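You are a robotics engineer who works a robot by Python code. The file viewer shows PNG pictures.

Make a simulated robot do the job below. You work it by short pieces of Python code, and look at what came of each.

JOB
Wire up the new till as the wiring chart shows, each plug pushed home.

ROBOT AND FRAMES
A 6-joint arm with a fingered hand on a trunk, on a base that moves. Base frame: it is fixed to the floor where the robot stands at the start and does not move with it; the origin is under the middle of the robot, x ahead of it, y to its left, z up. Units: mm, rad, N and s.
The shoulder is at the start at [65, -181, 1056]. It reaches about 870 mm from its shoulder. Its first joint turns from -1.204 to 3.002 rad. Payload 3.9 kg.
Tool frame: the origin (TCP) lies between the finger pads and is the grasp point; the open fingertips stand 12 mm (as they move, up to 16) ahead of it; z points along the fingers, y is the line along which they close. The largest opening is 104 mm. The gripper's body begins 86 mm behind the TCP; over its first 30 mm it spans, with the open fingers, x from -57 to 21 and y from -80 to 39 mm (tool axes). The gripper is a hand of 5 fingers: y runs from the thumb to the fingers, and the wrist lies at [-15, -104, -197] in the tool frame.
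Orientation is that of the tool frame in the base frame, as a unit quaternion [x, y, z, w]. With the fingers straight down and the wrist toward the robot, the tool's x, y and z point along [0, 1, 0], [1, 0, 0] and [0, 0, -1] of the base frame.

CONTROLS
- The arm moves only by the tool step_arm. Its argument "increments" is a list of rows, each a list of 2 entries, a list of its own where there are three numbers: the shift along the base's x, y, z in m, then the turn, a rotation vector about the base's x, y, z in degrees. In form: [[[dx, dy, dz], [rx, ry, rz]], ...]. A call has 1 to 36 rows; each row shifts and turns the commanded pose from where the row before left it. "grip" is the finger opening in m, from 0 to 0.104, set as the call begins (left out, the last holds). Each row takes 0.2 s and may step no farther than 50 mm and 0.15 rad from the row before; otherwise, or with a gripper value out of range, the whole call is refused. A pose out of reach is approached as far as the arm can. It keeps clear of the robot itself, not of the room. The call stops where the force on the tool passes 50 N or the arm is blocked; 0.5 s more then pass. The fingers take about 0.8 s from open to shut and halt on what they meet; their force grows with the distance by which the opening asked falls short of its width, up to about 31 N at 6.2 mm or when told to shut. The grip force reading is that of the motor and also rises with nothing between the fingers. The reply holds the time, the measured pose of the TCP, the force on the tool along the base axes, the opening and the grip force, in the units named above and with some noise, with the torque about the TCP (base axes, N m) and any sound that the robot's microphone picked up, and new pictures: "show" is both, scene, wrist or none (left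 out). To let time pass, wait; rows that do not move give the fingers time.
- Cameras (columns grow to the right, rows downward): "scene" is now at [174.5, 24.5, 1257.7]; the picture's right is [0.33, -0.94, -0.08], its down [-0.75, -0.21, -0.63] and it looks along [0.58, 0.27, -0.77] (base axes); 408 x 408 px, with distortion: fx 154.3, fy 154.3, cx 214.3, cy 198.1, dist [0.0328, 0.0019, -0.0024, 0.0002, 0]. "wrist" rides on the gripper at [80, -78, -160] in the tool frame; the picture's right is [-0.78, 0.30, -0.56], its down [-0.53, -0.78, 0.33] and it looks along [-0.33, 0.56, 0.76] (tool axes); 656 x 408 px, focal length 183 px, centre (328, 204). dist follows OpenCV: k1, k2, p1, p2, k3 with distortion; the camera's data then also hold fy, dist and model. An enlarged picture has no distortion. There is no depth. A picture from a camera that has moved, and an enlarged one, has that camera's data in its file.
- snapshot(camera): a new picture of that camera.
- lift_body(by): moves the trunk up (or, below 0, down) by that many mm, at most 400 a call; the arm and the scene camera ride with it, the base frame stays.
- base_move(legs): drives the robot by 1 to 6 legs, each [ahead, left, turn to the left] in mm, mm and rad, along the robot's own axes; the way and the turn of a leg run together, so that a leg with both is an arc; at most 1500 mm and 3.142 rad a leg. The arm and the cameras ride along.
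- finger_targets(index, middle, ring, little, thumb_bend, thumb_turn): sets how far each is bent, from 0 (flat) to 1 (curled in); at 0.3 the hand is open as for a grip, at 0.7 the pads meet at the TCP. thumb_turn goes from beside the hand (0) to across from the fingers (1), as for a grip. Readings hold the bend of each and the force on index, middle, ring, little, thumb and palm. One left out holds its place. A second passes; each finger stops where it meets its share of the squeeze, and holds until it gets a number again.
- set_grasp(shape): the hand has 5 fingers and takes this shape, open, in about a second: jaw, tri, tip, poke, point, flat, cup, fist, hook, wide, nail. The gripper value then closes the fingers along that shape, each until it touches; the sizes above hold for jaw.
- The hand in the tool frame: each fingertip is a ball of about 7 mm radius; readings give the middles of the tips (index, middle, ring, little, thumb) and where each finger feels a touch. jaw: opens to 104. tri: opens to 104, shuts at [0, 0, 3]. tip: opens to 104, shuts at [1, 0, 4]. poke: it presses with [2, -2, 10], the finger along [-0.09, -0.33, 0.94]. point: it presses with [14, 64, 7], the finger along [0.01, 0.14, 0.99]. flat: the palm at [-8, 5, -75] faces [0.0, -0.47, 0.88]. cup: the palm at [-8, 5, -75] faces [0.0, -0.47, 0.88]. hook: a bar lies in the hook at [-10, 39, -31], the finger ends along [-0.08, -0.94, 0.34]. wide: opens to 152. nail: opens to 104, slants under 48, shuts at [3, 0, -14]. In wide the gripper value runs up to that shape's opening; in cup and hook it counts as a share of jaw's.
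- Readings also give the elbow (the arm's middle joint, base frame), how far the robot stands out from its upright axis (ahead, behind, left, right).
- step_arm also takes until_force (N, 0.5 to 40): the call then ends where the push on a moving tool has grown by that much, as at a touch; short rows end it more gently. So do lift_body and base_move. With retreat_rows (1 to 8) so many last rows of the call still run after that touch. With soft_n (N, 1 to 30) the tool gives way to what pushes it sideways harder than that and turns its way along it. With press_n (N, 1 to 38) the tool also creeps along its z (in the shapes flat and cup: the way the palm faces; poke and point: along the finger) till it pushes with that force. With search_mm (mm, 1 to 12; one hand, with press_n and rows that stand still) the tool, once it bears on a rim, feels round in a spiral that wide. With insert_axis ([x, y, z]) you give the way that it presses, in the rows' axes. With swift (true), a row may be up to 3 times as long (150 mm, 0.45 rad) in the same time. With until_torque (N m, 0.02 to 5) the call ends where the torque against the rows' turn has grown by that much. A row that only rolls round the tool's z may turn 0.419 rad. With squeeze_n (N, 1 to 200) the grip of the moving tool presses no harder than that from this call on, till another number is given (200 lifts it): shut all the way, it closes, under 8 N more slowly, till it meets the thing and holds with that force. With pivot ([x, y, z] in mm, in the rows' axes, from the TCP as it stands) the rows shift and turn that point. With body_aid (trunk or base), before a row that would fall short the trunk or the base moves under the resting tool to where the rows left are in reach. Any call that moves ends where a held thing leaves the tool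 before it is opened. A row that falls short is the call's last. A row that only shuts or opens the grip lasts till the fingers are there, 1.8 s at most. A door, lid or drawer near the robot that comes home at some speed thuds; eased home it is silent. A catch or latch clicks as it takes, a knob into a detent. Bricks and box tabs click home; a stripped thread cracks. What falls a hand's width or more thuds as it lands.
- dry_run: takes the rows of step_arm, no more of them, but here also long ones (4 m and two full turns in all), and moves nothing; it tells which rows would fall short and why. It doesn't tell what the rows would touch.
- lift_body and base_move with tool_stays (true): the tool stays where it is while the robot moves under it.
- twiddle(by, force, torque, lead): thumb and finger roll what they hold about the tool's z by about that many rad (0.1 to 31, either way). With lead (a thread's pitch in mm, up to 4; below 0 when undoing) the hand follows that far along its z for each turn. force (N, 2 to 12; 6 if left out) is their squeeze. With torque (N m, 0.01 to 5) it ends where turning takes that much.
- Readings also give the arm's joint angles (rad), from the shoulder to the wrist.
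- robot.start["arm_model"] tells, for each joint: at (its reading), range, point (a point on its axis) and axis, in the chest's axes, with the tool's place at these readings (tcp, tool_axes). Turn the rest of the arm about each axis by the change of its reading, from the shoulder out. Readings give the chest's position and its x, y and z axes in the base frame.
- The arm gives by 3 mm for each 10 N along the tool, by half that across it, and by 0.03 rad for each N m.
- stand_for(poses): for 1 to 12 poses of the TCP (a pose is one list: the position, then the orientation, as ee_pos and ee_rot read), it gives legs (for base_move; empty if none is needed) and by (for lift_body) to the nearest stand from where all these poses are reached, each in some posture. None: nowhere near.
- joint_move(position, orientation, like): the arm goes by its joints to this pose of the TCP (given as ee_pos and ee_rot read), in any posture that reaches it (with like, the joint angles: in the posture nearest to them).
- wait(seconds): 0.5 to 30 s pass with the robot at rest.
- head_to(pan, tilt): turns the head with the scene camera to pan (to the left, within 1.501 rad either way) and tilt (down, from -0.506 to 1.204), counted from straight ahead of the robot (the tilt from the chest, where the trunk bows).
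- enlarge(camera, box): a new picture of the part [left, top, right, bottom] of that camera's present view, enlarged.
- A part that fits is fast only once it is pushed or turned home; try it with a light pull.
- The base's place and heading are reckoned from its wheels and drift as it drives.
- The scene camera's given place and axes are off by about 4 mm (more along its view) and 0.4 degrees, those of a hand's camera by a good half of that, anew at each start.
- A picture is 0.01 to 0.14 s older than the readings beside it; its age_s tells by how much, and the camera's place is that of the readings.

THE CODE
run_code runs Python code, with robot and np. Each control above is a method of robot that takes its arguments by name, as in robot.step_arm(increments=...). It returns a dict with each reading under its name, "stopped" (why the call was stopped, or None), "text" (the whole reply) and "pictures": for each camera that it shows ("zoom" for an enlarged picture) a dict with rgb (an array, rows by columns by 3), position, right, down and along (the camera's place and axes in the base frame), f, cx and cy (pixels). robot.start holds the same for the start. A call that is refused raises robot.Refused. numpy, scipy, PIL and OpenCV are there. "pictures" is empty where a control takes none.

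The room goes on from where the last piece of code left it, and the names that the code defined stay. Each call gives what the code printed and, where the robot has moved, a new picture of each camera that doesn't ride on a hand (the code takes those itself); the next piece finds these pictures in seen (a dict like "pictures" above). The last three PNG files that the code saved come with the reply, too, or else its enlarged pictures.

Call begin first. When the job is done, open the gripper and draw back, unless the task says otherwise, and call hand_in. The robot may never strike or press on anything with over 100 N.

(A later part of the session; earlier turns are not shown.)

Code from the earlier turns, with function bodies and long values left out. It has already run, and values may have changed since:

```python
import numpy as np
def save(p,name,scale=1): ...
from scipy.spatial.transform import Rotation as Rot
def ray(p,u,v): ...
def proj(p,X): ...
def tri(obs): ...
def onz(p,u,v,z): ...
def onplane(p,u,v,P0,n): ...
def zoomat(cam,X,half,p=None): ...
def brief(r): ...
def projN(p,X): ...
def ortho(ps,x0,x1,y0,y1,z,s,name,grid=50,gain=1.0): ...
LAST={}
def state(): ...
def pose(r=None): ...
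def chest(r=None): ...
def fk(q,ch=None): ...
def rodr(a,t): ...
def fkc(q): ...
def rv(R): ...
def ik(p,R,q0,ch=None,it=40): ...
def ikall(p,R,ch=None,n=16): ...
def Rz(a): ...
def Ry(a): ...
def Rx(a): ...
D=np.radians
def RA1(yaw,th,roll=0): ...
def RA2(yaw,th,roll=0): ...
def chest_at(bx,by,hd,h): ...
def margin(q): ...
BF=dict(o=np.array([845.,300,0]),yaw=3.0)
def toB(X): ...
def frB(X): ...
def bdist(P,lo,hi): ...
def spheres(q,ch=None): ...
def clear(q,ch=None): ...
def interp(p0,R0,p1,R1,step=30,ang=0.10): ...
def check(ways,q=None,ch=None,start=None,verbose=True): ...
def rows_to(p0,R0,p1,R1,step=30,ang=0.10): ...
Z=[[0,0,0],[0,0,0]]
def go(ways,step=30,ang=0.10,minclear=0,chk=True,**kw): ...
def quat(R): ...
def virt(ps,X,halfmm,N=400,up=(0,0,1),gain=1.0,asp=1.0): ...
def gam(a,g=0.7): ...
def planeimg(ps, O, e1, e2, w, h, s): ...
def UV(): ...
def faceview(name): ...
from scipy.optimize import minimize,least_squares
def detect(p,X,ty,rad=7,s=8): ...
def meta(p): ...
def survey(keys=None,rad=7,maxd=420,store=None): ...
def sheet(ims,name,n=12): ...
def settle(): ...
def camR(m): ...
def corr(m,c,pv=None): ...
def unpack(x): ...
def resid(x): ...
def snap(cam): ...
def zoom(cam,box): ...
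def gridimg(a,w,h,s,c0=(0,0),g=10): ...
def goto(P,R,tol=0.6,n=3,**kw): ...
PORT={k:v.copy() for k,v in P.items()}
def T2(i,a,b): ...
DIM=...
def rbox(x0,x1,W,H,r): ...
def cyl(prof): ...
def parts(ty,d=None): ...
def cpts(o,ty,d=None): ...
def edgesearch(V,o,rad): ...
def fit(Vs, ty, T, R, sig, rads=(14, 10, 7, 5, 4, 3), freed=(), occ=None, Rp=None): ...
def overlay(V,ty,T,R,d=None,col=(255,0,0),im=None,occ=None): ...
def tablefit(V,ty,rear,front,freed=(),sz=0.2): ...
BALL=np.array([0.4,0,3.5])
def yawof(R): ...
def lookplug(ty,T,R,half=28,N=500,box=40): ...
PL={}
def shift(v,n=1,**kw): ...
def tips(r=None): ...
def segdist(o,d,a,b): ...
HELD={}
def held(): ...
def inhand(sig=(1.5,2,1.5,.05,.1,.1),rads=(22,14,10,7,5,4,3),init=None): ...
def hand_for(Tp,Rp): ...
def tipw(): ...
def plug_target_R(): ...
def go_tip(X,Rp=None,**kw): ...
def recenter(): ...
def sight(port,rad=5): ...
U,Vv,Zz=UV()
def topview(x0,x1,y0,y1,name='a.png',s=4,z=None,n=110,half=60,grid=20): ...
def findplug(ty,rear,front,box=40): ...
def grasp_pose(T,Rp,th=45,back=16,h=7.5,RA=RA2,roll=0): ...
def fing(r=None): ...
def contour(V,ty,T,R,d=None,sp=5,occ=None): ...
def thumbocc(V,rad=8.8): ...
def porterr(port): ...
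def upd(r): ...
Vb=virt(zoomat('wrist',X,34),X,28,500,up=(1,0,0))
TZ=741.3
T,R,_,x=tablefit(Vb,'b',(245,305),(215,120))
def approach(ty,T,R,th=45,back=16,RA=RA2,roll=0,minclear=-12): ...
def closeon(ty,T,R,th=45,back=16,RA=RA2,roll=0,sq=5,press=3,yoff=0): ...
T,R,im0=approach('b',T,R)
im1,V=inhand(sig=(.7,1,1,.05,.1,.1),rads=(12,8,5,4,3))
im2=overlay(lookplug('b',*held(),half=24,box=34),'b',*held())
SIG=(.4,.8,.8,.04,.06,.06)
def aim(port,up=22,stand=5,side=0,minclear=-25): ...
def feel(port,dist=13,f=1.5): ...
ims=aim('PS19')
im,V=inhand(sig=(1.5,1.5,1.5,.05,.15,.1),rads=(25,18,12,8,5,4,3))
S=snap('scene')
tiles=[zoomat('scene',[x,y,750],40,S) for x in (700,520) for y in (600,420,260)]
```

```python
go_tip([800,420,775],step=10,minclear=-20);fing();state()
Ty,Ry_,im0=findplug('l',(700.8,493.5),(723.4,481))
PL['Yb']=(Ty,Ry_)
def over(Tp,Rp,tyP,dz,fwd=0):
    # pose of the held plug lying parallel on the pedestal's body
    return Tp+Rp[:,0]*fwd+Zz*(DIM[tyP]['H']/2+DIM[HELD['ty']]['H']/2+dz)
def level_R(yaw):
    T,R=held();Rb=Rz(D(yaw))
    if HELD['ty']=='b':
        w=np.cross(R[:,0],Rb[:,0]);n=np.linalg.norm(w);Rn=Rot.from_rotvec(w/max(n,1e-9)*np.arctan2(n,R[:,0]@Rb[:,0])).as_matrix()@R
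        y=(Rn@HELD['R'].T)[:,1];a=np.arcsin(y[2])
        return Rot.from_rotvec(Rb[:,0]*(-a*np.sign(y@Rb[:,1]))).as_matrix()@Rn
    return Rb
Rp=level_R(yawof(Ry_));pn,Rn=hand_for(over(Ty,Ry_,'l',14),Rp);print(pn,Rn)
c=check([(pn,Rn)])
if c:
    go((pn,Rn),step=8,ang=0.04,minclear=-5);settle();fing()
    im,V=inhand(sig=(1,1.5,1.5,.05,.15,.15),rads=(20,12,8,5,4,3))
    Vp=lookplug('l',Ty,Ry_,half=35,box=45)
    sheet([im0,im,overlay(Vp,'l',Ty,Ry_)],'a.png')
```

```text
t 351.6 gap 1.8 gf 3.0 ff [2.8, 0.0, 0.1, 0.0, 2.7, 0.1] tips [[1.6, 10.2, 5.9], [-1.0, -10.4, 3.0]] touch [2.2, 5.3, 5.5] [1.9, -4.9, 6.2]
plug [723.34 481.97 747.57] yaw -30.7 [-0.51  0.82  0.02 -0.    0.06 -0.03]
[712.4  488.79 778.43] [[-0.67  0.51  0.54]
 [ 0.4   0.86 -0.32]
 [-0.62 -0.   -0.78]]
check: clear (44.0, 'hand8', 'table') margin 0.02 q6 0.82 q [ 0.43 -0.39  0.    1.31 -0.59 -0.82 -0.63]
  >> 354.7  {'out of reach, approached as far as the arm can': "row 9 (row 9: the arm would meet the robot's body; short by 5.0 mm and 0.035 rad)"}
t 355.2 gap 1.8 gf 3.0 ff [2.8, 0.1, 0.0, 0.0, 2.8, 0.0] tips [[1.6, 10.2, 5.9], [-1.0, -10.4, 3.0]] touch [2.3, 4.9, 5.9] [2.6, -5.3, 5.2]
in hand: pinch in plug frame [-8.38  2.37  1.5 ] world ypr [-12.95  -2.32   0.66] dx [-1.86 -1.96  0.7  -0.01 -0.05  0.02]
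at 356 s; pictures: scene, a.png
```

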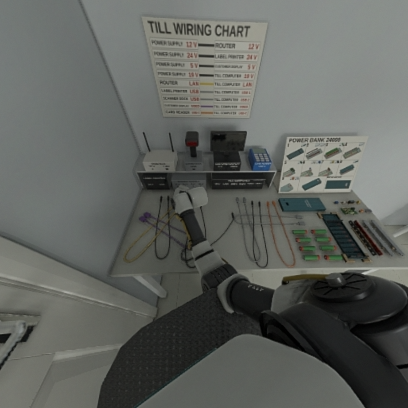

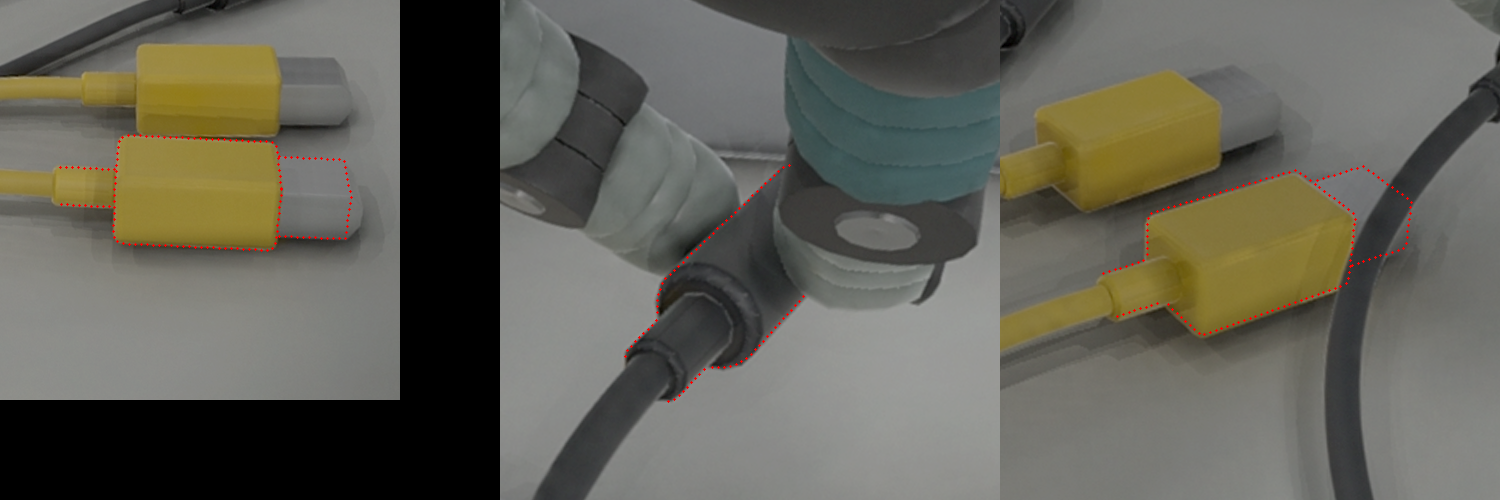

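```python
def allrows(ways,step=30,ang=0.10):
    if isinstance(ways,tuple):ways=[ways]
    p0,R0=pose();rows=[]
    for p1,R1 in ways:
        rows+=rows_to(p0,R0,p1,R1,step,ang);p0,R0=np.asarray(p1,float),R1
    return rows
def dry(ways):
    rows=allrows(ways,150,0.4);r=robot.dry_run(increments=rows[:36]);return r['text']
for yaw in (-13,-5):
    Rp=level_R(yaw);T,R=held();pinch=R.T@(pose()[0]+pose()[1]@tips().mean(0)-T)
    cen=Ty-Ry_[:,0]*13+Zz*(6.25+5.15)
    pn,Rn=hand_for(cen+Rp[:,0]*14,Rp);print(yaw,dry([(pn+[0,0,14],Rn),(pn,Rn)]))
```

```text
-13 would fall short: row 1 (row 1: the arm would meet the robot's body; short by 44.0 mm and 0.035 rad; the last pose is in reach with the trunk moved by 100.0 mm; with body_aid the robot looks for a place from which the rows are in reach)
fingertips at the last pose, as now bent (base frame): [[721.0, 500.0, 759.0], [693.0, 494.0, 812.0], [700.0, 489.0, 828.0], [705.0, 486.0, 839.0], [716.0, 481.0, 761.0]]
-5 would fall short: row 1 (row 1: the arm would meet the robot's body; short by 43.0 mm and 0.14 rad; another posture of the arm reaches the last pose; with body_aid the robot looks for a place from which the rows are in reach)
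fingertips at the last pose, as now bent (base frame): [[720.0, 501.0, 759.0], [693.0, 491.0, 812.0], [700.0, 487.0, 828.0], [706.0, 485.0, 839.0], [717.0, 481.0, 761.0]]
at 356 s; pictures: scene
```

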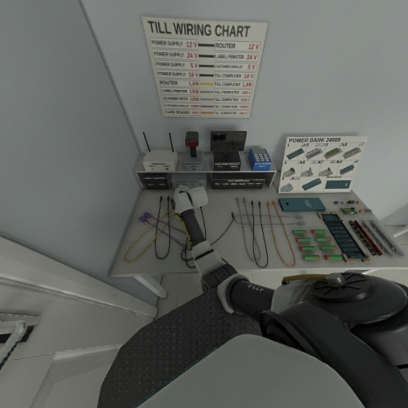

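```python
print(LAST['joint angles'],LAST['elbow'])
def base_to(x,y,hd,tool_stays=True):
    bx,by,h=LAST['robot x, y, heading'];d=Rz(-h)@np.array([x-bx,y-by,0]);legs=[]
    if abs(D(hd)-h)>0.01 and np.hypot(*d[:2])>3: legs=[[d[0],d[1],0],[0,0,D(hd)-h]]
    else: legs=[[d[0],d[1],D(hd)-h]]
    r=upd(robot.base_move(legs=[[float(v) for v in l] for l in legs],tool_stays=tool_stays));print(r['robot x, y, heading'],r['joint angles'],r['elbow'],r['ee_pos']);return r
p0,R0=pose()
for st in ((105,355,26.5),(105,355,44)):
    ch=chest_at(*st,301);q=ik(p0,R0,LAST['joint angles'],ch);print(st,q,q is not None and clear(q,ch))
r=base_to(105,355,44);fing()
```

```text
[0.443, -0.204, 0.0, 1.459, -0.052, -0.956, -1.1] [315.3, 288.6, 904.8]
(105, 355, 26.5) [ 0.4  -0.11  0.    1.54  0.05 -1.   -1.11] (47.9, 'hand8', 'table')
(105, 355, 44) [ 0.15  0.3   0.    1.77  0.13 -0.97 -0.7 ] (47.9, 'hand8', 'table')
[110.4, 352.1, 0.751] [0.136, 0.291, 0.0, 1.785, 0.113, -0.967, -0.693] [354.2, 206.1, 881.0] [746.8, 445.6, 780.8]
t 360.3 gap 1.8 gf 2.7 ff [2.8, 0.0, 0.1, 0.1, 2.7, 0.0] tips [[1.6, 10.2, 5.9], [-1.0, -10.4, 3.0]] touch [2.3, 4.8, 6.6] [1.3, -4.9, 6.3]
at 360 s; pictures: scene
```

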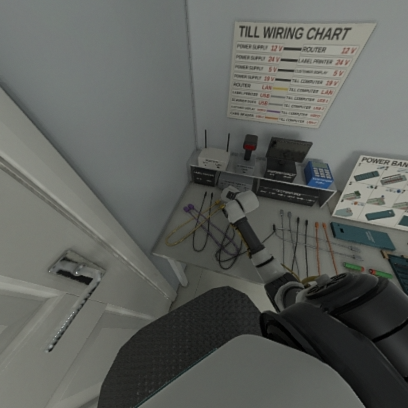

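```python
PB={k:toB(v) for k,v in PORT.items()}
def register(obs,sig=(5,5,1,0.5)):
    o0=BF['o'].copy();y0=BF['yaw']
    def res(x):
        Rn=Rz(D(y0+x[3]));r=[]
        for k,m,uv in obs: r+=list((proj(m,o0+x[:3]+Rn@PB[k])-uv)/1.5)
        return np.r_[r,x/np.array(sig)]
    s=least_squares(res,np.zeros(4),loss='soft_l1');x=s.x;print('register',x,'rms',np.sqrt(np.mean(s.fun[:-4]**2))*1.5,len(obs))
    global U,Vv,Zz
    old={k:(toB(T),Rz(-D(y0))@R) for k,(T,R) in PL.items()}
    BF['o']=o0+[x[0],x[1],0];BF['yaw']=y0+x[3]
    for k in PB:PORT[k]=frB(PB[k])
    for k,(T,R) in old.items():PL[k]=(frB(T),Rz(D(BF['yaw']))@R)
    U,Vv,Zz=UV()
state();ob=[];ims,out=survey(keys=list(PORT),store=ob,maxd=450);print(out);register(ob)
Ty,Ry_=PL['Yb'];Vp=lookplug('l',Ty,Ry_,half=35,box=45);Ty,Ry_,_,x=fit(Vp,'l',Ty,Ry_,[2,2,.2,.01,.01,.03],rads=(20,14,10,7,5,3));print(x);PL['Yb']=(Ty,Ry_)
sheet(ims,'a.png');sheet([overlay(Vp,'l',Ty,Ry_)],'b.png')
Rp=level_R(-25);cen=Ty-Ry_[:,0]*13+Zz*(6.25+5.15)
pn,Rn=hand_for(cen+Rp[:,0]*14,Rp);print(dry([(pn+[0,0,14],Rn),(pn,Rn)]));check([(pn,Rn)])
```

```text
{'P24': array([ 0.  , -3.71,  1.93]), 'PUSB': array([-0.  , -3.4 ,  1.86]), 'PS19': array([ 0.  , -2.56,  1.65]), 'T19': array([-0.  , -2.58,  1.55]), 'R12': array([ 0.  , -3.6 ,  1.44])}
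register [ 0.39 -2.65  1.49 -0.16] rms 0.18964651874967065 5
[ 0.26  0.85  0.29  0.   -0.   -0.01]
every row is in reach
fingertips at the last pose, as now bent (base frame): [[724.0, 496.0, 761.0], [695.0, 496.0, 813.0], [701.0, 490.0, 829.0], [705.0, 486.0, 841.0], [715.0, 479.0, 763.0]]
check: clear (31.5, 'hand8', 'table') margin 0.45 q6 0.98 q [ 0.21  0.05  0.    1.67 -0.22 -0.99 -0.53]
at 362 s; pictures: scene, a.png, b.png
```

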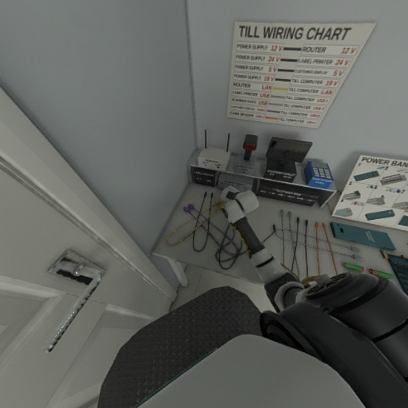

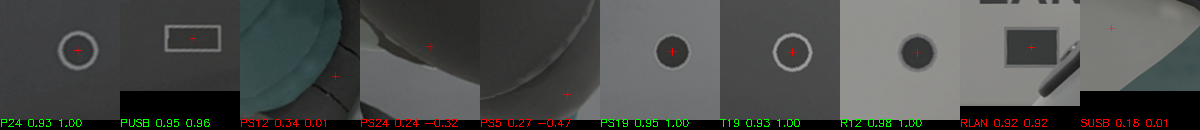

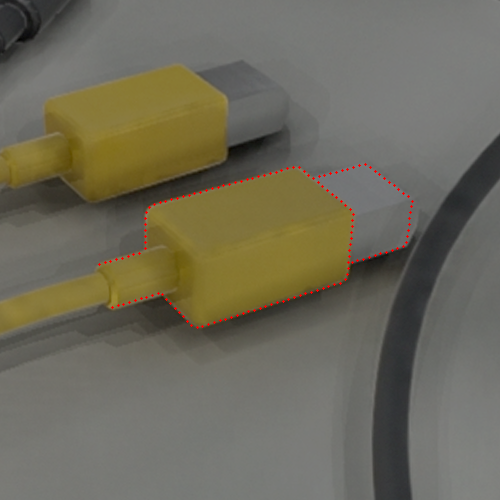

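```python
def fit(Vs,ty,T,R,sig,rads=(14,10,7,5,4,3),freed=(),occ=None,Rp=None,extra=None):
    if isinstance(Vs,dict):Vs=[Vs]
    d0=dict(DIM[ty]);x=np.zeros(6+len(freed));Rp=R if Rp is None else Rp;sig=np.r_[sig,[1.0]*len(freed)]
    piv=np.array([-20.,0,0])
    def st(x):
        d=dict(d0)
        for k,v in zip(freed,x[6:]):d[k]+=v
        R1=Rot.from_rotvec(Rp@x[3:6]).as_matrix()@R
        return T+R@piv+Rp@x[:3]-R1@piv,R1,d
    for rad in rads:
        T1,R1,d=st(x);data=[]
        for V in Vs:
            o=contour(V,ty,T1,R1,d,occ=V.get('occ',occ));q,w=edgesearch(V,o,rad);data.append((V,o,q,w,cpts(o,ty,d)))
        def res(x):
            T1,R1,d=st(x);r=[]
            for V,o,q,w,P in data:
                if freed:P=cpts(o,ty,d)
                dd=T1+P@R1.T-V['position'];c2=dd@V['along'];uv=np.c_[V['cx']+V['f']*(dd@V['right'])/c2,V['cy']+V['f']*(dd@V['down'])/c2]
                e=((uv-q)*o[:,6:8]).sum(1)/max(rad/3,1)
                r.append(0.75*w*np.sign(e)*np.sqrt(np.log1p(e*e)))
            if extra: r.append(np.atleast_1d(extra(T1,R1)))
            return np.r_[np.concatenate(r),x/sig]
        so=least_squares(res,x,x_scale=sig,max_nfev=15);x=so.x
    T1,R1,d=st(x);return T1,R1,d,x
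def inhand(sig=(.7,1,1,.04,.06,.06),rads=(12,8,5,4,3,2),quiet=False):
    state();ty=HELD['ty'];T,R=held();V=lookplug(ty,T,R,half=24,box=34);occ=thumbocc(V);p,Rm=pose();c=p+Rm@tips().mean(0)
    T1,R1,_,x=fit(V,ty,T,R,list(sig),rads=rads,occ=occ,extra=lambda T,R:((c-T)@Rm[:,1]-(c-T)@R[:,0]*(R[:,0]@Rm[:,1]))/0.4)
    HELD['T'],HELD['R']=Rm.T@(T1-p),Rm.T@R1;HELD['pinch']=R1.T@(c-T1);HELD['V']=V
    if not quiet:print('in hand: pinch',HELD['pinch'],'ypr',np.degrees(Rot.from_matrix(R1).as_euler('ZYX')),'dx',x[:3],np.degrees(x[3:]))
    return overlay(V,ty,T1,R1,occ=occ),V
go((pn+[0,0,14],Rn),step=8,ang=0.04,minclear=-5);settle();fing()
recenter()
im,V=inhand(sig=(1,1.5,1.5,.05,.15,.15),rads=(20,12,8,5,4,3))
Vp=lookplug('l',Ty,Ry_,half=35,box=45)
sheet([im,overlay(Vp,'l',Ty,Ry_)],'a.png')
```

```text
t 364.1 gap 1.7 gf 3.0 ff [2.8, 0.0, 0.0, 0.0, 2.8, 0.0] tips [[1.6, 10.2, 5.9], [-1.0, -10.4, 3.0]] touch [2.0, 5.1, 6.0] [2.7, -5.3, 6.6]
in hand: pinch [-13.85   1.31   5.54] ypr [-21.63   0.36   1.56] dx [ 0.74 -1.59 -1.  ] [0.75 0.65 3.32]
at 365 s; pictures: scene, a.png
```

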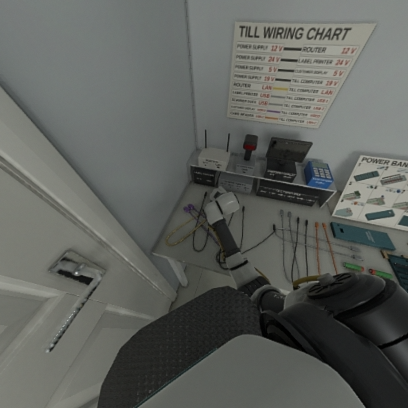

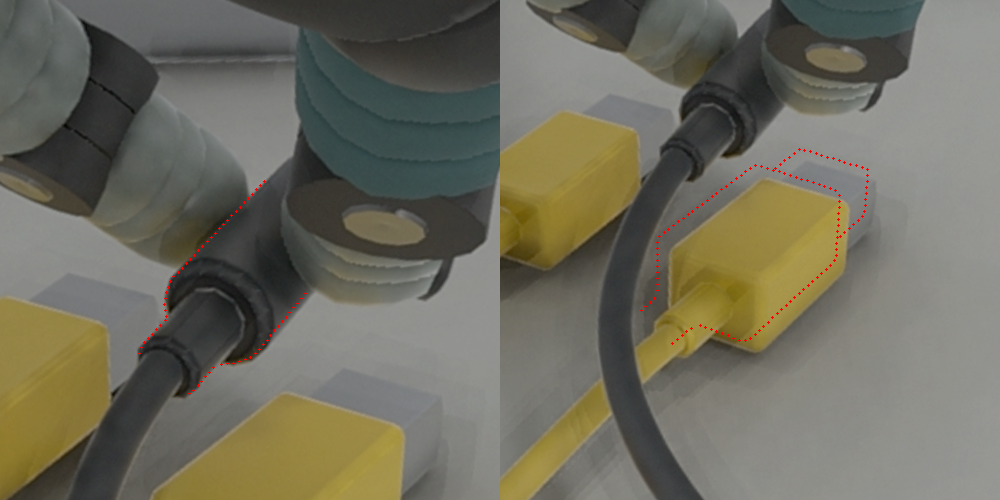

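```python
Ty,Ry_,_,x=fit(Vp,'l',Ty,Ry_,[2,2,.7,.01,.01,.04],rads=(24,16,10,7,5,3));print(x);im0=overlay(Vp,'l',Ty,Ry_)
T,R=held();cen=Ty-Ry_[:,0]*13+Zz*(6.25+5.15);e=cen-(T-R[:,0]*14);print(e)
shift([e[0],e[1],e[2]+4],3,hold=1);fing()
r=shift([0,0,-6],6,until_force=2);brief(r);fing()
im1=overlay(lookplug('b',*held(),half=24,box=34),'b',*held())
r=shift([0,0,-4.5],6,until_force=12,hold=1);brief(r);fing();p,Rm=pose();print('ball above rest',[(p+Rm@t)[2]-Ty[2]-6.25 for t in tips()])
im2=overlay(lookplug('b',*held(),half=24,box=34),'b',*held())
sheet([im0,im1,im2],'a.png')
```

```text
[-0.46 -2.06 -1.04 -0.    0.01  0.01]
[ -6.52  -1.83 -12.81]
t 366.2 gap 1.7 gf 3.5 ff [2.8, 0.1, 0.0, 0.1, 2.7, 0.0] tips [[1.6, 10.2, 5.9], [-1.0, -10.4, 3.0]] touch [1.9, 5.1, 5.5] [3.2, -4.5, 5.6]
  >> 368.2 stopped in row 6: the force on the tool changed by as much as was asked; the commanded pos {}
t 368.2 pos [710.8, 485.4, 766.4] rot [0.215, 0.926, -0.069, 0.302] F [-0.5, 0.5, 1.1] T [-0.01, -0.04, 0.01] gap 2.5 gf 3.3 ff [3.6, 0.0, 0.0, 0.0, 3.5, 0.0] stop stopped in row 6: the force on the tool changed by as much as was asked; the commanded pose now lies on the row's line, as far along as the tool got
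t 368.2 gap 2.5 gf 3.3 ff [3.6, 0.0, 0.0, 0.0, 3.5, 0.0] tips [[1.6, 10.2, 5.9], [1.3, -10.0, 3.3]] touch [2.2, 6.0, 6.5] [2.1, -4.6, 5.2]
t 369.8 pos [710.0, 486.1, 764.4] rot [0.216, 0.925, -0.068, 0.305] F [0.0, -1.1, 6.5] T [-0.03, -0.01, -0.01] gap 4.0 gf 5.1 ff [5.8, 0.0, 0.0, 0.0, 6.8, 0.0] stop None
t 369.8 gap 4.0 gf 5.1 ff [5.8, 0.0, 0.0, 0.0, 6.8, 0.0] tips [[1.7, 8.9, 4.0], [0.4, -10.5, 3.6]] touch [1.9, 4.8, 5.6] [0.9, -5.3, 5.0]
ball above rest [np.float64(7.340369886469375), np.float64(8.318380947243668)]
at 370 s; pictures: scene, a.png
```

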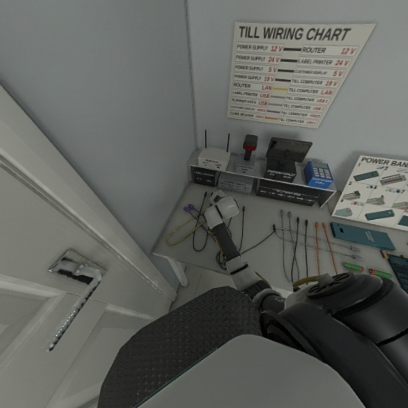

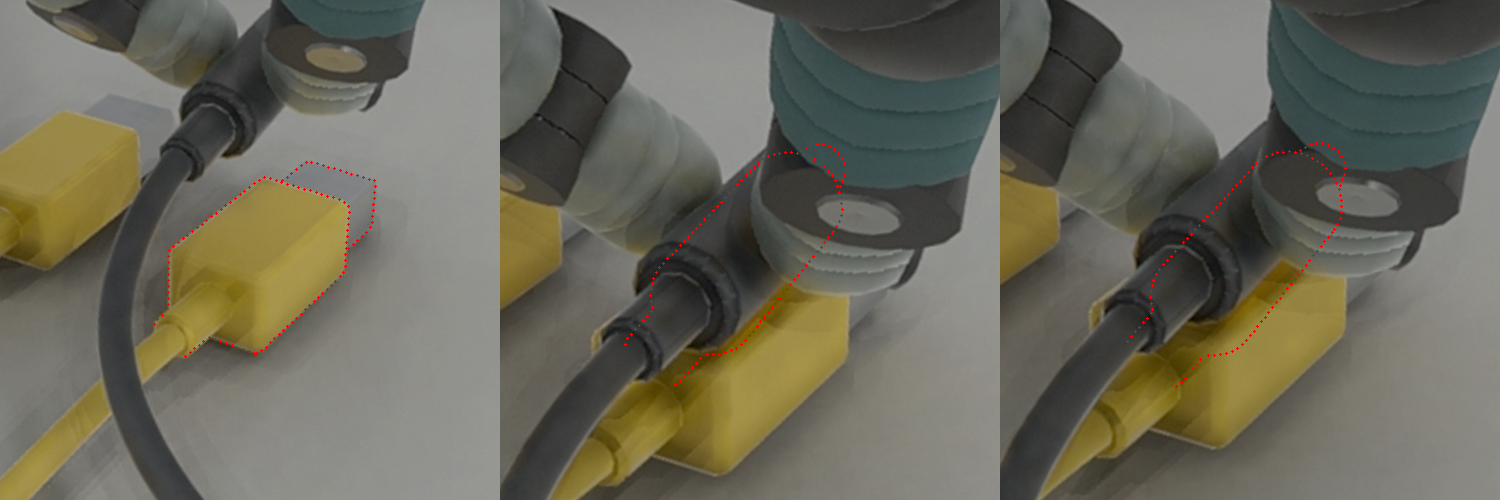

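```python
ims=[]
for i in range(2):
    r=shift([0,0,-2],4,until_force=12,hold=1);brief(r);fing();p,Rm=pose();print('ball above rest',[(p+Rm@t)[2]-Ty[2]-6.25 for t in tips()])
    ims.append(overlay(lookplug('b',*held(),half=24,box=34),'b',*held()))
sheet(ims,'a.png')
```

```text
t 371.1 pos [709.7, 485.8, 764.1] rot [0.216, 0.925, -0.068, 0.305] F [0.1, 0.4, 7.9] T [-0.01, -0.03, -0.02] gap 3.6 gf 4.7 ff [6.5, 0.0, 0.0, 0.0, 6.9, 0.0] stop None
t 371.1 gap 3.6 gf 4.7 ff [6.5, 0.0, 0.0, 0.0, 6.9, 0.0] tips [[0.8, 10.4, 4.1], [0.4, -10.5, 3.6]] touch [1.4, 5.7, 5.5] [1.2, -4.7, 4.5]
ball above rest [np.float64(7.503142480550991), np.float64(8.018380947243713)]
t 372.3 pos [711.8, 486.2, 763.0] rot [0.216, 0.924, -0.068, 0.307] F [0.2, -1.3, 10.0] T [-0.02, -0.02, -0.01] gap 3.3 gf 4.7 ff [6.6, 0.0, 0.0, 0.1, 8.3, 0.0] stop None
t 372.3 gap 3.3 gf 4.7 ff [6.6, 0.0, 0.0, 0.1, 8.3, 0.0] tips [[0.8, 10.4, 4.1], [0.4, -10.5, 3.6]] touch [2.7, 5.3, 6.7] [2.0, -5.3, 4.5]
ball above rest [np.float64(6.421365540670422), np.float64(6.915709409659371)]
at 372 s; pictures: scene, a.png
```

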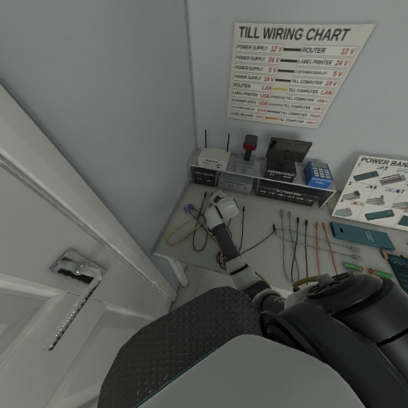

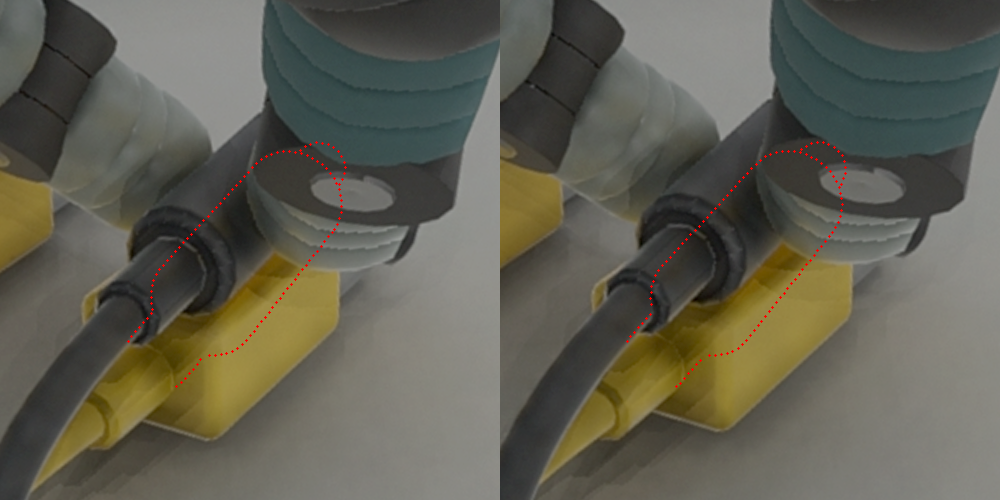

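```python
ims=[]
def ballrest():
    p,Rm=pose();return [round(float((p+Rm@t)[2]-Ty[2]-6.25),1) for t in tips()]
Rm=pose()[1]
r=shift(np.array([0,0,4.])-Rm[:,1]*1.0,4,hold=1,squeeze_n=1);brief(r);fing();print(ballrest())
r=upd(robot.step_arm(increments=[Z]*5,press_n=3,insert_axis=[0,0,-1]));brief(r);fing();print(ballrest())
ims.append(overlay(lookplug('b',*held(),half=24,box=34),'b',*held()))
r=upd(robot.step_arm(increments=[Z]*4,grip=0.0,squeeze_n=10));brief(r);fing();print(ballrest())
ims.append(overlay(lookplug('b',*held(),half=24,box=34),'b',*held()))
r=shift([0,0,7],3,hold=1);brief(r);fing()
ims.append(overlay(lookplug('b',*held(),half=24,box=34),'b',*held()))
sheet(ims,'a.png')
```

```text
t 373.8 pos [711.8, 486.5, 762.9] rot [0.216, 0.925, -0.068, 0.304] F [0.2, 0.3, 3.2] T [0.02, -0.02, -0.05] gap 5.3 gf 1.3 ff [2.7, 0.0, 0.0, 0.1, 3.2, 0.0] stop None
t 373.8 gap 5.3 gf 1.3 ff [2.7, 0.0, 0.0, 0.1, 3.2, 0.0] tips [[0.8, 10.4, 4.1], [-1.0, -10.9, 2.4]] touch [1.6, 4.6, 6.5] [1.0, -4.9, 5.1]
[6.3, 8.6]
t 375.0 pos [711.7, 486.5, 763.1] rot [0.216, 0.925, -0.068, 0.304] F [1.0, -0.4, 3.2] T [0.01, 0.03, 0.02] gap 5.3 gf 1.2 ff [2.5, 0.1, 0.0, 0.0, 3.0, 0.0] stop None
t 375.0 gap 5.3 gf 1.2 ff [2.5, 0.1, 0.0, 0.0, 3.0, 0.0] tips [[0.8, 10.4, 4.1], [-1.0, -10.9, 2.4]] touch [2.7, 4.5, 5.5] [1.2, -4.8, 4.7]
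[6.5, 8.8]
t 376.3 pos [710.1, 486.5, 764.2] rot [0.216, 0.925, -0.068, 0.304] F [-0.4, 0.1, 3.8] T [-0.02, 0.0, -0.01] gap 2.8 gf 10.5 ff [9.2, 0.0, 0.0, 0.0, 9.8, 0.0] stop None
t 376.3 gap 2.8 gf 10.5 ff [9.2, 0.0, 0.0, 0.0, 9.8, 0.0] tips [[1.1, 9.4, 4.4], [-0.8, -9.1, 2.6]] touch [2.3, 4.5, 5.5] [1.2, -5.0, 5.5]
[7.2, 9.6]
t 377.3 pos [710.3, 486.8, 768.1] rot [0.215, 0.926, -0.069, 0.302] F [0.3, -0.4, -0.2] T [-0.02, -0.04, 0.02] gap 3.2 gf 4.7 ff [3.8, 0.0, 0.0, 0.0, 4.4, 0.1] stop None
t 377.3 gap 3.2 gf 4.7 ff [3.8, 0.0, 0.0, 0.0, 4.4, 0.1] tips [[1.1, 10.3, 5.0], [0.9, -9.8, 3.3]] touch [2.4, 4.6, 5.4] [1.9, -3.6, 5.0]
at 377 s; pictures: scene, a.png
```

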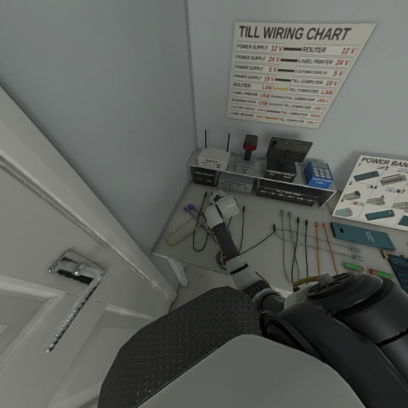

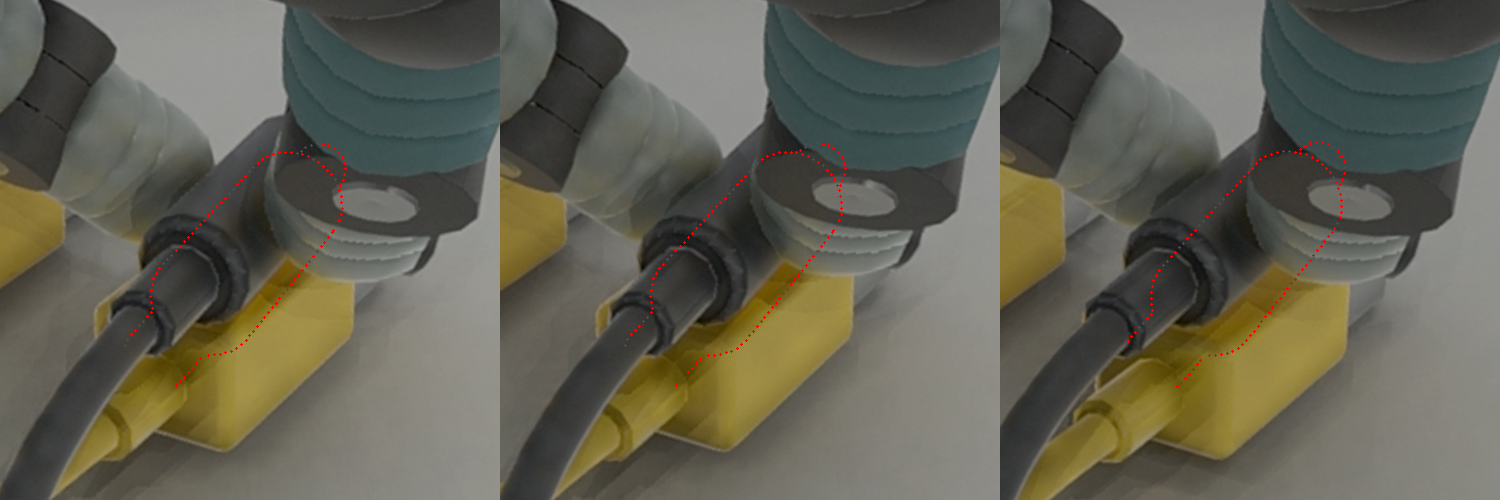

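```python
ims=[]
Rm=pose()[1]
r=shift(-Rm[:,1]*0.7,1)
r=shift([0,0,-7],7,until_force=2);brief(r);print(ballrest())
r=upd(robot.step_arm(increments=[Z]*3,grip=0.0125));fing();print(ballrest())
ims.append(overlay(lookplug('b',*held(),half=24,box=34),'b',*held()))
r=shift([0,0,-4],4,until_force=1.5);brief(r);fing();print(ballrest())
ims.append(overlay(lookplug('b',*held(),half=24,box=34),'b',*held()))
sheet(ims,'a.png')
```

```text
>> 379.5 stopped in row 7: the force on the tool changed by as much as was asked; the commanded pos {}
t 379.5 pos [710.7, 485.0, 766.4] rot [0.217, 0.925, -0.069, 0.303] F [0.4, 0.4, 1.4] T [-0.01, 0.01, 0.01] gap 2.2 gf 5.7 ff [6.0, 0.0, 0.1, 0.1, 5.7, 0.0] stop stopped in row 7: the force on the tool changed by as much as was asked; the commanded pose now lies on the row's line, as far along as the tool got
[8.9, 11.1]
t 381.2 gap 10.4 gf 0.0 ff [0.1, 0.1, 0.0, 0.0, 0.0, 0.1] tips [[1.2, 13.8, 4.9], [0.1, -13.9, 2.8]] touch None None
[7.8, 10.0]
t 382.7 pos [711.3, 486.7, 763.1] rot [0.216, 0.926, -0.07, 0.303] F [-0.6, 1.0, 0.2] T [-0.01, 0.02, 0.01] gap 10.3 gf 0.1 ff [0.1, 0.0, 0.1, 0.0, 0.0, 0.0] stop None
t 382.7 gap 10.3 gf 0.1 ff [0.1, 0.0, 0.1, 0.0, 0.0, 0.0] tips [[1.2, 13.8, 4.9], [0.1, -13.9, 2.8]] touch None None
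[5.6, 7.9]
at 383 s; pictures: scene, a.png
```

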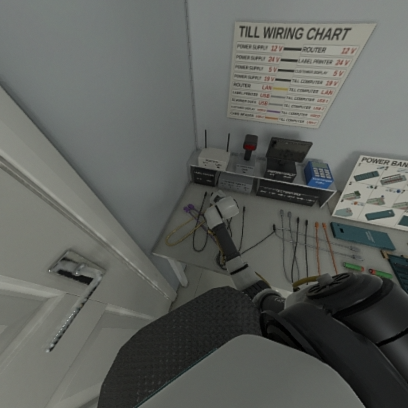

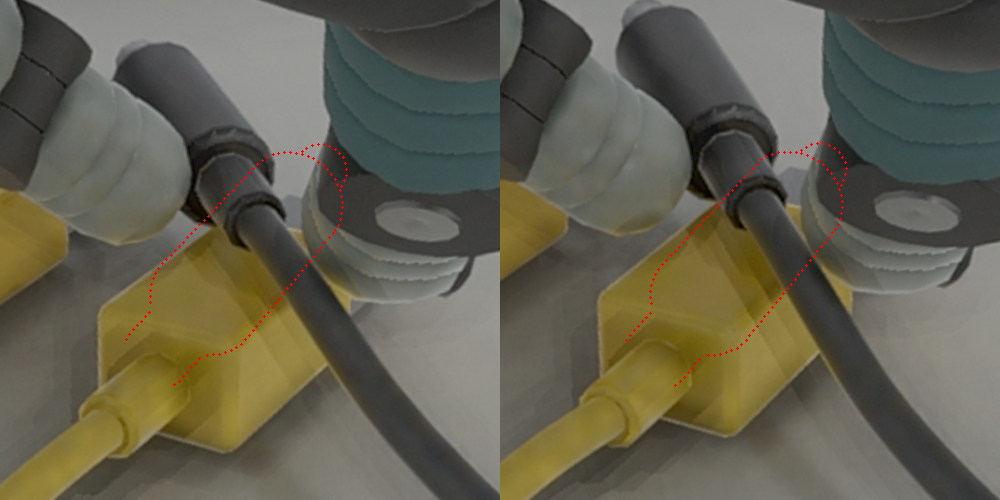

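```python
upd(robot.step_arm(increments=[Z]*2,grip=0.024))
shift([0,0,30],5)
go(([770,560,860],RA2(3,15)));settle();state()
ps=topview(560,840,330,640,s=3,n=140,half=75)
```

```text
at 388 s; pictures: scene, a.png
```

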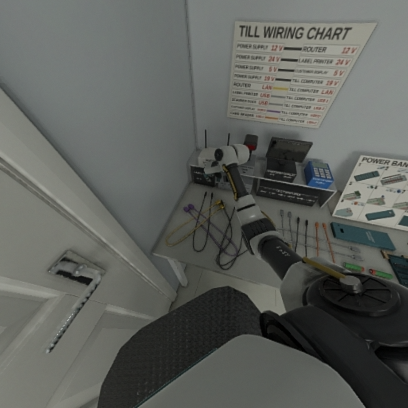

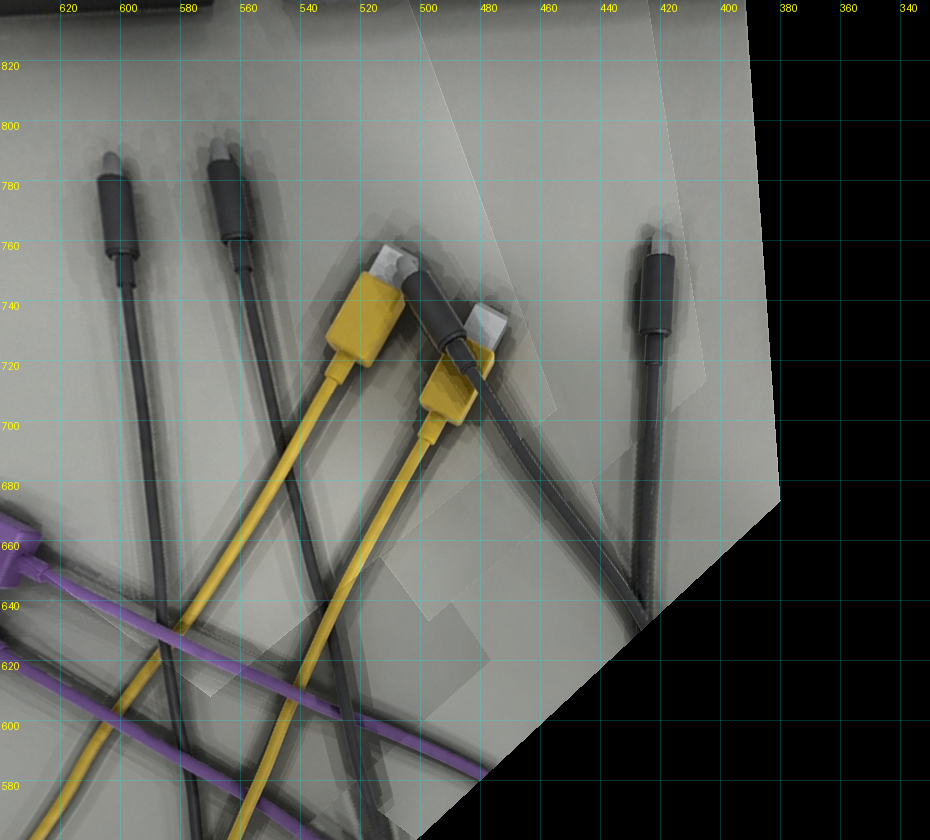

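```python
X=np.array([735,496,756.]);Va=virt(zoomat('wrist',X,40),X,30,500,up=(1,0,0))
R=Rz(D(33))@Ry(D(5));T=X+R[:,0]*13
pg=X+[-3,-2,0]-RA2(33,45)@BALL
print(dry([(pg+[0,0,25],RA2(33,45)),(pg,RA2(33,45))]))
go((pg+[0,0,25],RA2(33,45)),minclear=-5);settle();state()
Vb=virt(zoomat('wrist',X,40),X,30,500)
T1,R1,_,x=fit([Va,Vb],'b',T,R,[3,3,3,.01,.1,.1],rads=(25,18,12,8,5,3));print(T1,np.degrees(Rot.from_matrix(R1).as_euler('ZYX')),x)
sheet([overlay(Va,'b',T1,R1),overlay(Vb,'b',T1,R1)],'a.png')
```

```text
every row is in reach
fingertips at the last pose, as now bent (base frame): [[723.0, 510.0, 754.0], [709.0, 475.0, 798.0], [716.0, 475.0, 815.0], [719.0, 476.0, 827.0], [743.0, 476.0, 756.0]]
[744.31 501.31 754.5 ] [30.62  9.59 -0.33] [-2.13  0.19  1.04 -0.    0.08 -0.04]
at 391 s; pictures: scene, a.png
```

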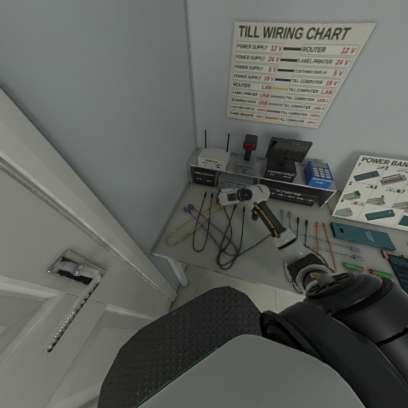

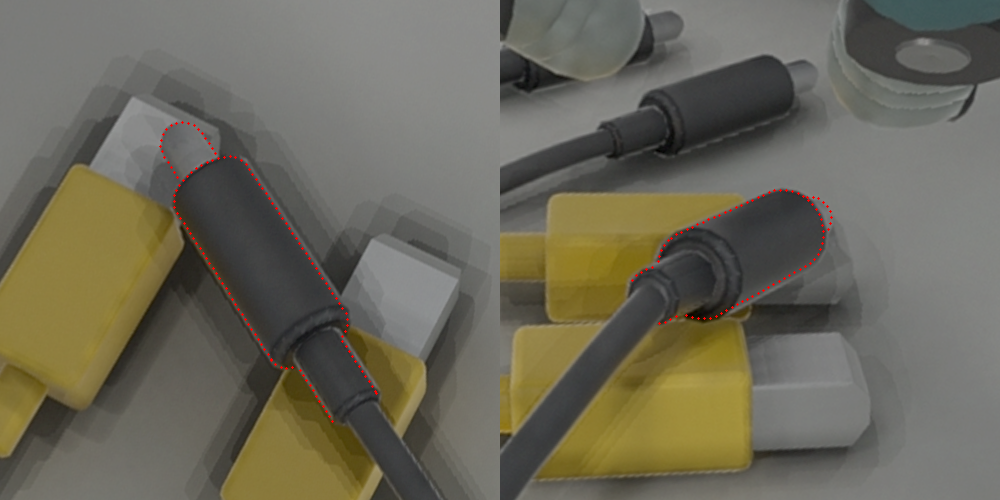

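```python
BALL=np.array([0.7,0,3.7])
def unroll(R): 
    e=Rot.from_matrix(R).as_euler('ZYX');return Rz(e[0])@Ry(e[1])
def pose3(T,Rp,th=45,back=15,dz=0,roll=2):
    Rp=unroll(Rp);R=Rp@RA2(0,th,roll);return T-Rp[:,0]*back+Rp[:,2]*dz-R@BALL,R
T,R=T1,R1
upd(robot.step_arm(increments=[Z]*2,grip=0.017))
pg,Rg=pose3(T,R,back=13.5,dz=-0.5,roll=0)
go((pg+[0,0,14],Rg),minclear=-8,step=5);settle();state()
Vb=lookplug('b',T,R,half=24,box=34);T,R,_,x=fit(Vb,'b',T,R,[.7,1,.7,.01,.02,.02],occ=thumbocc(Vb));print(x,tips())
pg,Rg=pose3(T,R,back=13.5,dz=-0.5,roll=0);e=pg-pose()[0];print(e)
shift([e[0],e[1],e[2]+7],2,hold=1)
r=shift([0,0,-7],7,until_force=2.5);brief(r);fing();print(pose()[0]-pg)
im1=overlay(lookplug('b',T,R,half=24,box=34),'b',T,R)
sheet([overlay(Vb,'b',T,R),im1],'a.png')
```

```text
[-0.91 -0.7   0.83 -0.   -0.   -0.01] [[ -0.1  14.5   4.4]
 [ -0.5 -16.8   2.6]]
[ -0.45   1.17 -11.74]
t 396.9 pos [730.9, 494.8, 758.0] rot [-0.251, 0.918, 0.081, 0.297] F [0.6, 0.3, 0.9] T [-0.02, -0.02, -0.02] gap 16.6 gf 0.1 ff [0.1, 0.1, 0.1, 0.1, 0.3, 0.0] stop None
t 396.9 gap 16.6 gf 0.1 ff [0.1, 0.1, 0.1, 0.1, 0.3, 0.0] tips [[-0.1, 14.5, 4.4], [-0.5, -16.8, 2.6]] touch None [5.7, -15.1, 7.2]
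[-0.25  2.13 -2.66]
at 397 s; pictures: scene, a.png
```

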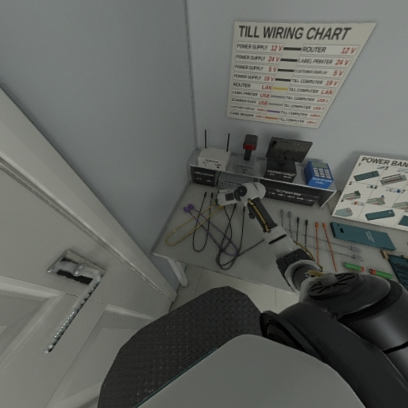

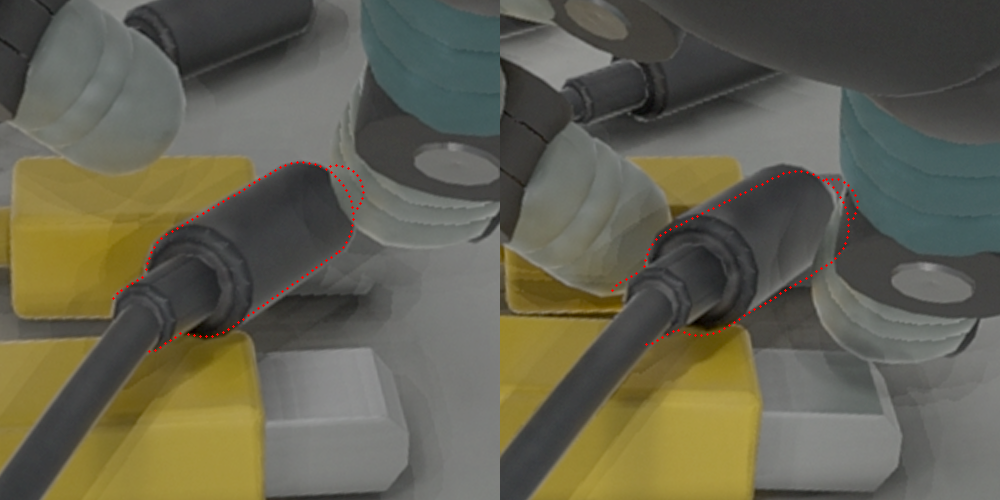

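```python
shift([0,0,1.7],2,hold=1)
r=upd(robot.step_arm(increments=[Z]*4,grip=0.0,squeeze_n=12));fing()
p,Rm=pose();HELD.update(ty='b',T=Rm.T@(T-p),R=Rm.T@R)
shift([0,0,12],4,hold=1);fing()
im1,V=inhand(sig=(1,1.5,1.5,.05,.1,.1),rads=(20,12,8,5,4,3))
r=upd(robot.step_arm(increments=[Z]*4,grip=0.0,squeeze_n=30));fing()
im2,V=inhand()
sheet([im1,im2],'a.png')
```

```text
t 400.4 gap 7.0 gf 12.3 ff [10.6, 0.0, 0.0, 0.0, 10.6, 0.0] tips [[0.8, 9.1, 3.3], [0.0, -11.0, 3.1]] touch [1.1, 5.1, 4.3] [1.1, -5.4, 2.4]
t 401.5 gap 7.0 gf 11.9 ff [10.5, 0.0, 0.0, 0.0, 10.5, 0.0] tips [[0.8, 9.1, 3.3], [0.0, -11.0, 3.1]] touch [0.4, 5.9, 3.8] [1.2, -6.6, 3.9]
in hand: pinch [-12.84   0.43  -1.64] ypr [31.71  8.65 -1.42] dx [ 0.86 -1.07  0.71] [-1.13 -0.9   1.48]
t 402.9 gap 5.1 gf 29.7 ff [27.4, 0.0, 0.1, 0.0, 27.4, 0.0] tips [[0.8, 9.1, 3.3], [-0.6, -10.1, 1.8]] touch [0.3, 4.8, 3.8] [-0.5, -4.9, 1.9]
in hand: pinch [-12.36  -0.08  -1.71] ypr [32.22  9.97 -0.68] dx [-0.68  0.85  0.94] [0.66 1.32 0.53]
at 403 s; pictures: scene, a.png
```

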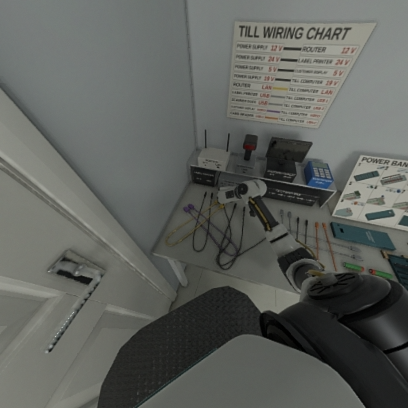

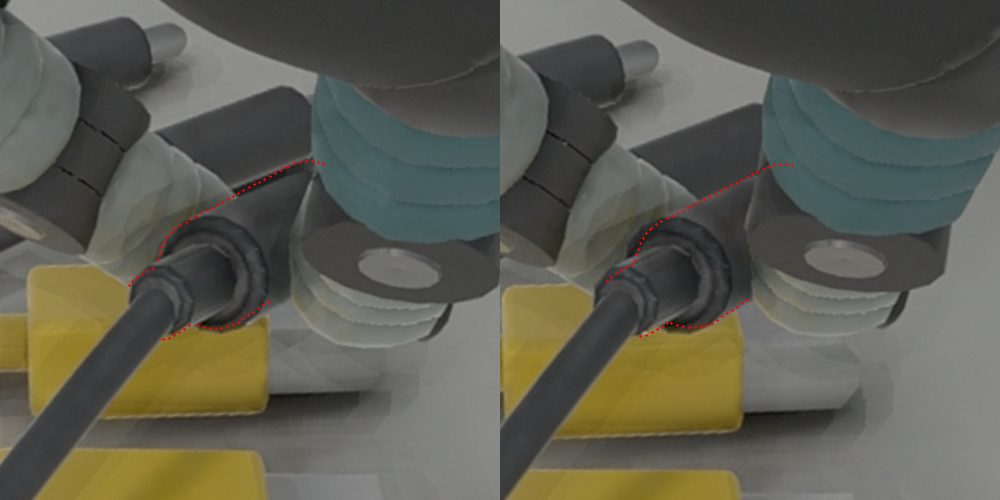

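```python
upd(robot.step_arm(increments=[Z],grip=0.0,squeeze_n=18))
Rp=level_R(BF['yaw']);pn,Rn=hand_for(PORT['PS19']-U*45+Zz*22,Rp);print(dry([(pn,Rn)]))
go((pn,Rn),step=15,ang=0.08);fing()
im0,V=inhand(sig=(1,1.5,1.5,.05,.1,.1),rads=(20,12,8,5,4,3))
ims=aim('PS19')
sheet([im0,ims[0],ims[2]],'a.png')
```

```text
every row is in reach
fingertips at the last pose, as now bent (base frame): [[792.0, 395.0, 789.0], [754.0, 383.0, 840.0], [761.0, 381.0, 857.0], [765.0, 380.0, 869.0], [792.0, 376.0, 791.0]]
t 407.4 gap 6.1 gf 18.6 ff [17.6, 0.0, 0.0, 0.0, 17.7, 0.0] tips [[0.8, 9.1, 3.3], [-0.3, -10.6, 1.9]] touch [0.6, 5.3, 3.8] [1.5, -6.4, 2.6]
in hand: pinch [-10.85  -0.05  -2.2 ] ypr [ 2.25  2.14 -0.38] dx [-1.54 -0.89  0.28] [ 0.49  2.12 -0.63]
in hand: pinch [-10.6    0.    -0.91] ypr [ 1.08 -0.99 -0.48] dx [-0.26  0.23 -1.47] [ 0.07 -1.12 -1.75]
t 410.0 gap 6.1 gf 17.7 ff [17.6, 0.0, 0.0, 0.1, 17.6, 0.1] tips [[1.4, 7.7, 3.8], [-0.3, -10.6, 1.9]] touch [1.6, 5.6, 4.1] [0.9, -6.0, 2.3]
port seen [-0.    0.6   0.36] 0.95 0.98
err [  8.43   0.76 -24.06] turn [-0.05  0.99  1.79]
in hand: pinch [-10.52   0.2   -0.68] ypr [ 5.67  1.26 -0.51] dx [-0.05 -0.63 -0.03] [0.19 1.25 2.58]
tip moved in hand [-0.08  0.68 -0.67] err by reading [-5.57  1.23  0.89]
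at 412 s; pictures: scene, a.png
```

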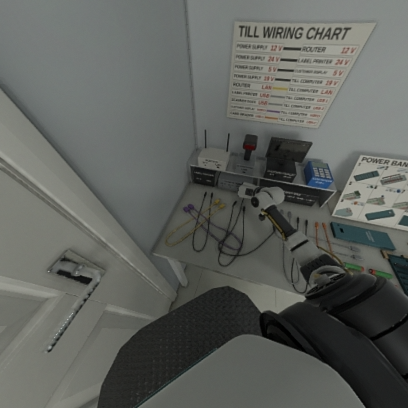

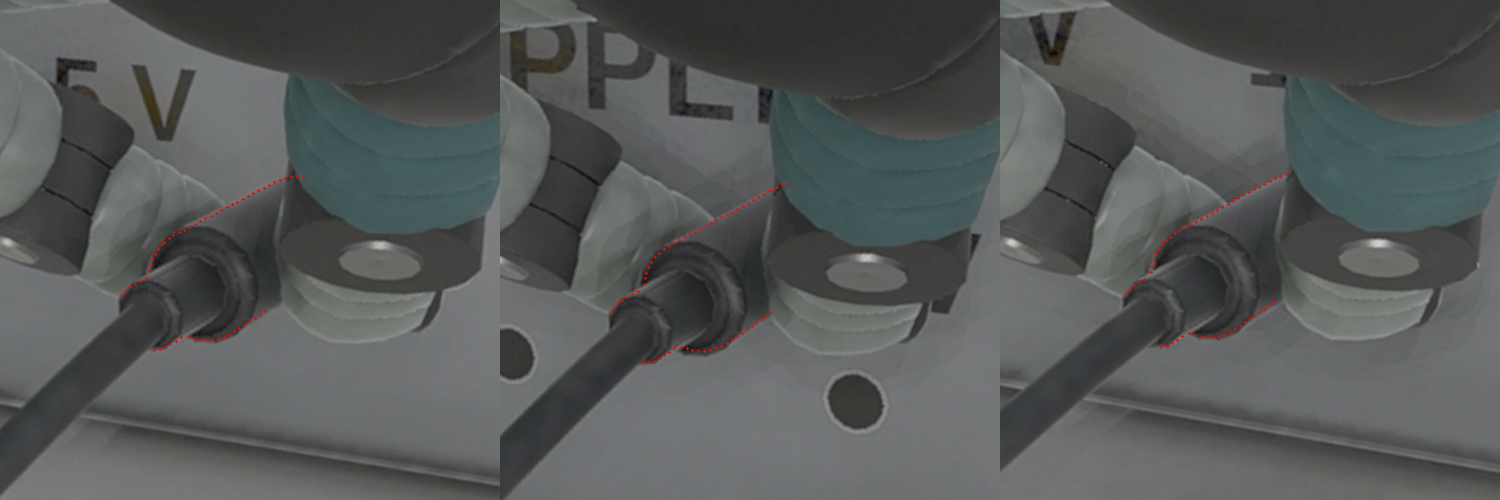

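```python
shift(-Vv*0.5-Zz*0.3,1,hold=1)
r=shift(U*12,16,until_force=3);print('F',r['wrist_force'],'tip',porterr('PS19'));fing()
im=overlay(lookplug('b',*held(),half=24,box=34),'b',*held())
r=state();print(r['mean force'] if 'mean force' in r else r['wrist_force'],porterr('PS19'))
sheet([im],'a.png')
```

```text
>> 415.1 stopped in row 9: the force on the tool changed by as much as was asked; the commanded pos {}
F [0.0, -1.4, 1.0] tip [ 0.17 -0.06 -1.51]
t 415.1 gap 6.2 gf 18.1 ff [17.5, 0.1, 0.0, 0.0, 18.0, 0.0] tips [[1.4, 7.7, 3.8], [-0.3, -10.6, 1.9]] touch [0.7, 5.1, 2.7] [1.2, -5.9, 2.7]
[-0.56, -0.7, 0.69] [ 0.08  0.04 -1.51]
at 416 s; pictures: scene, a.png
```

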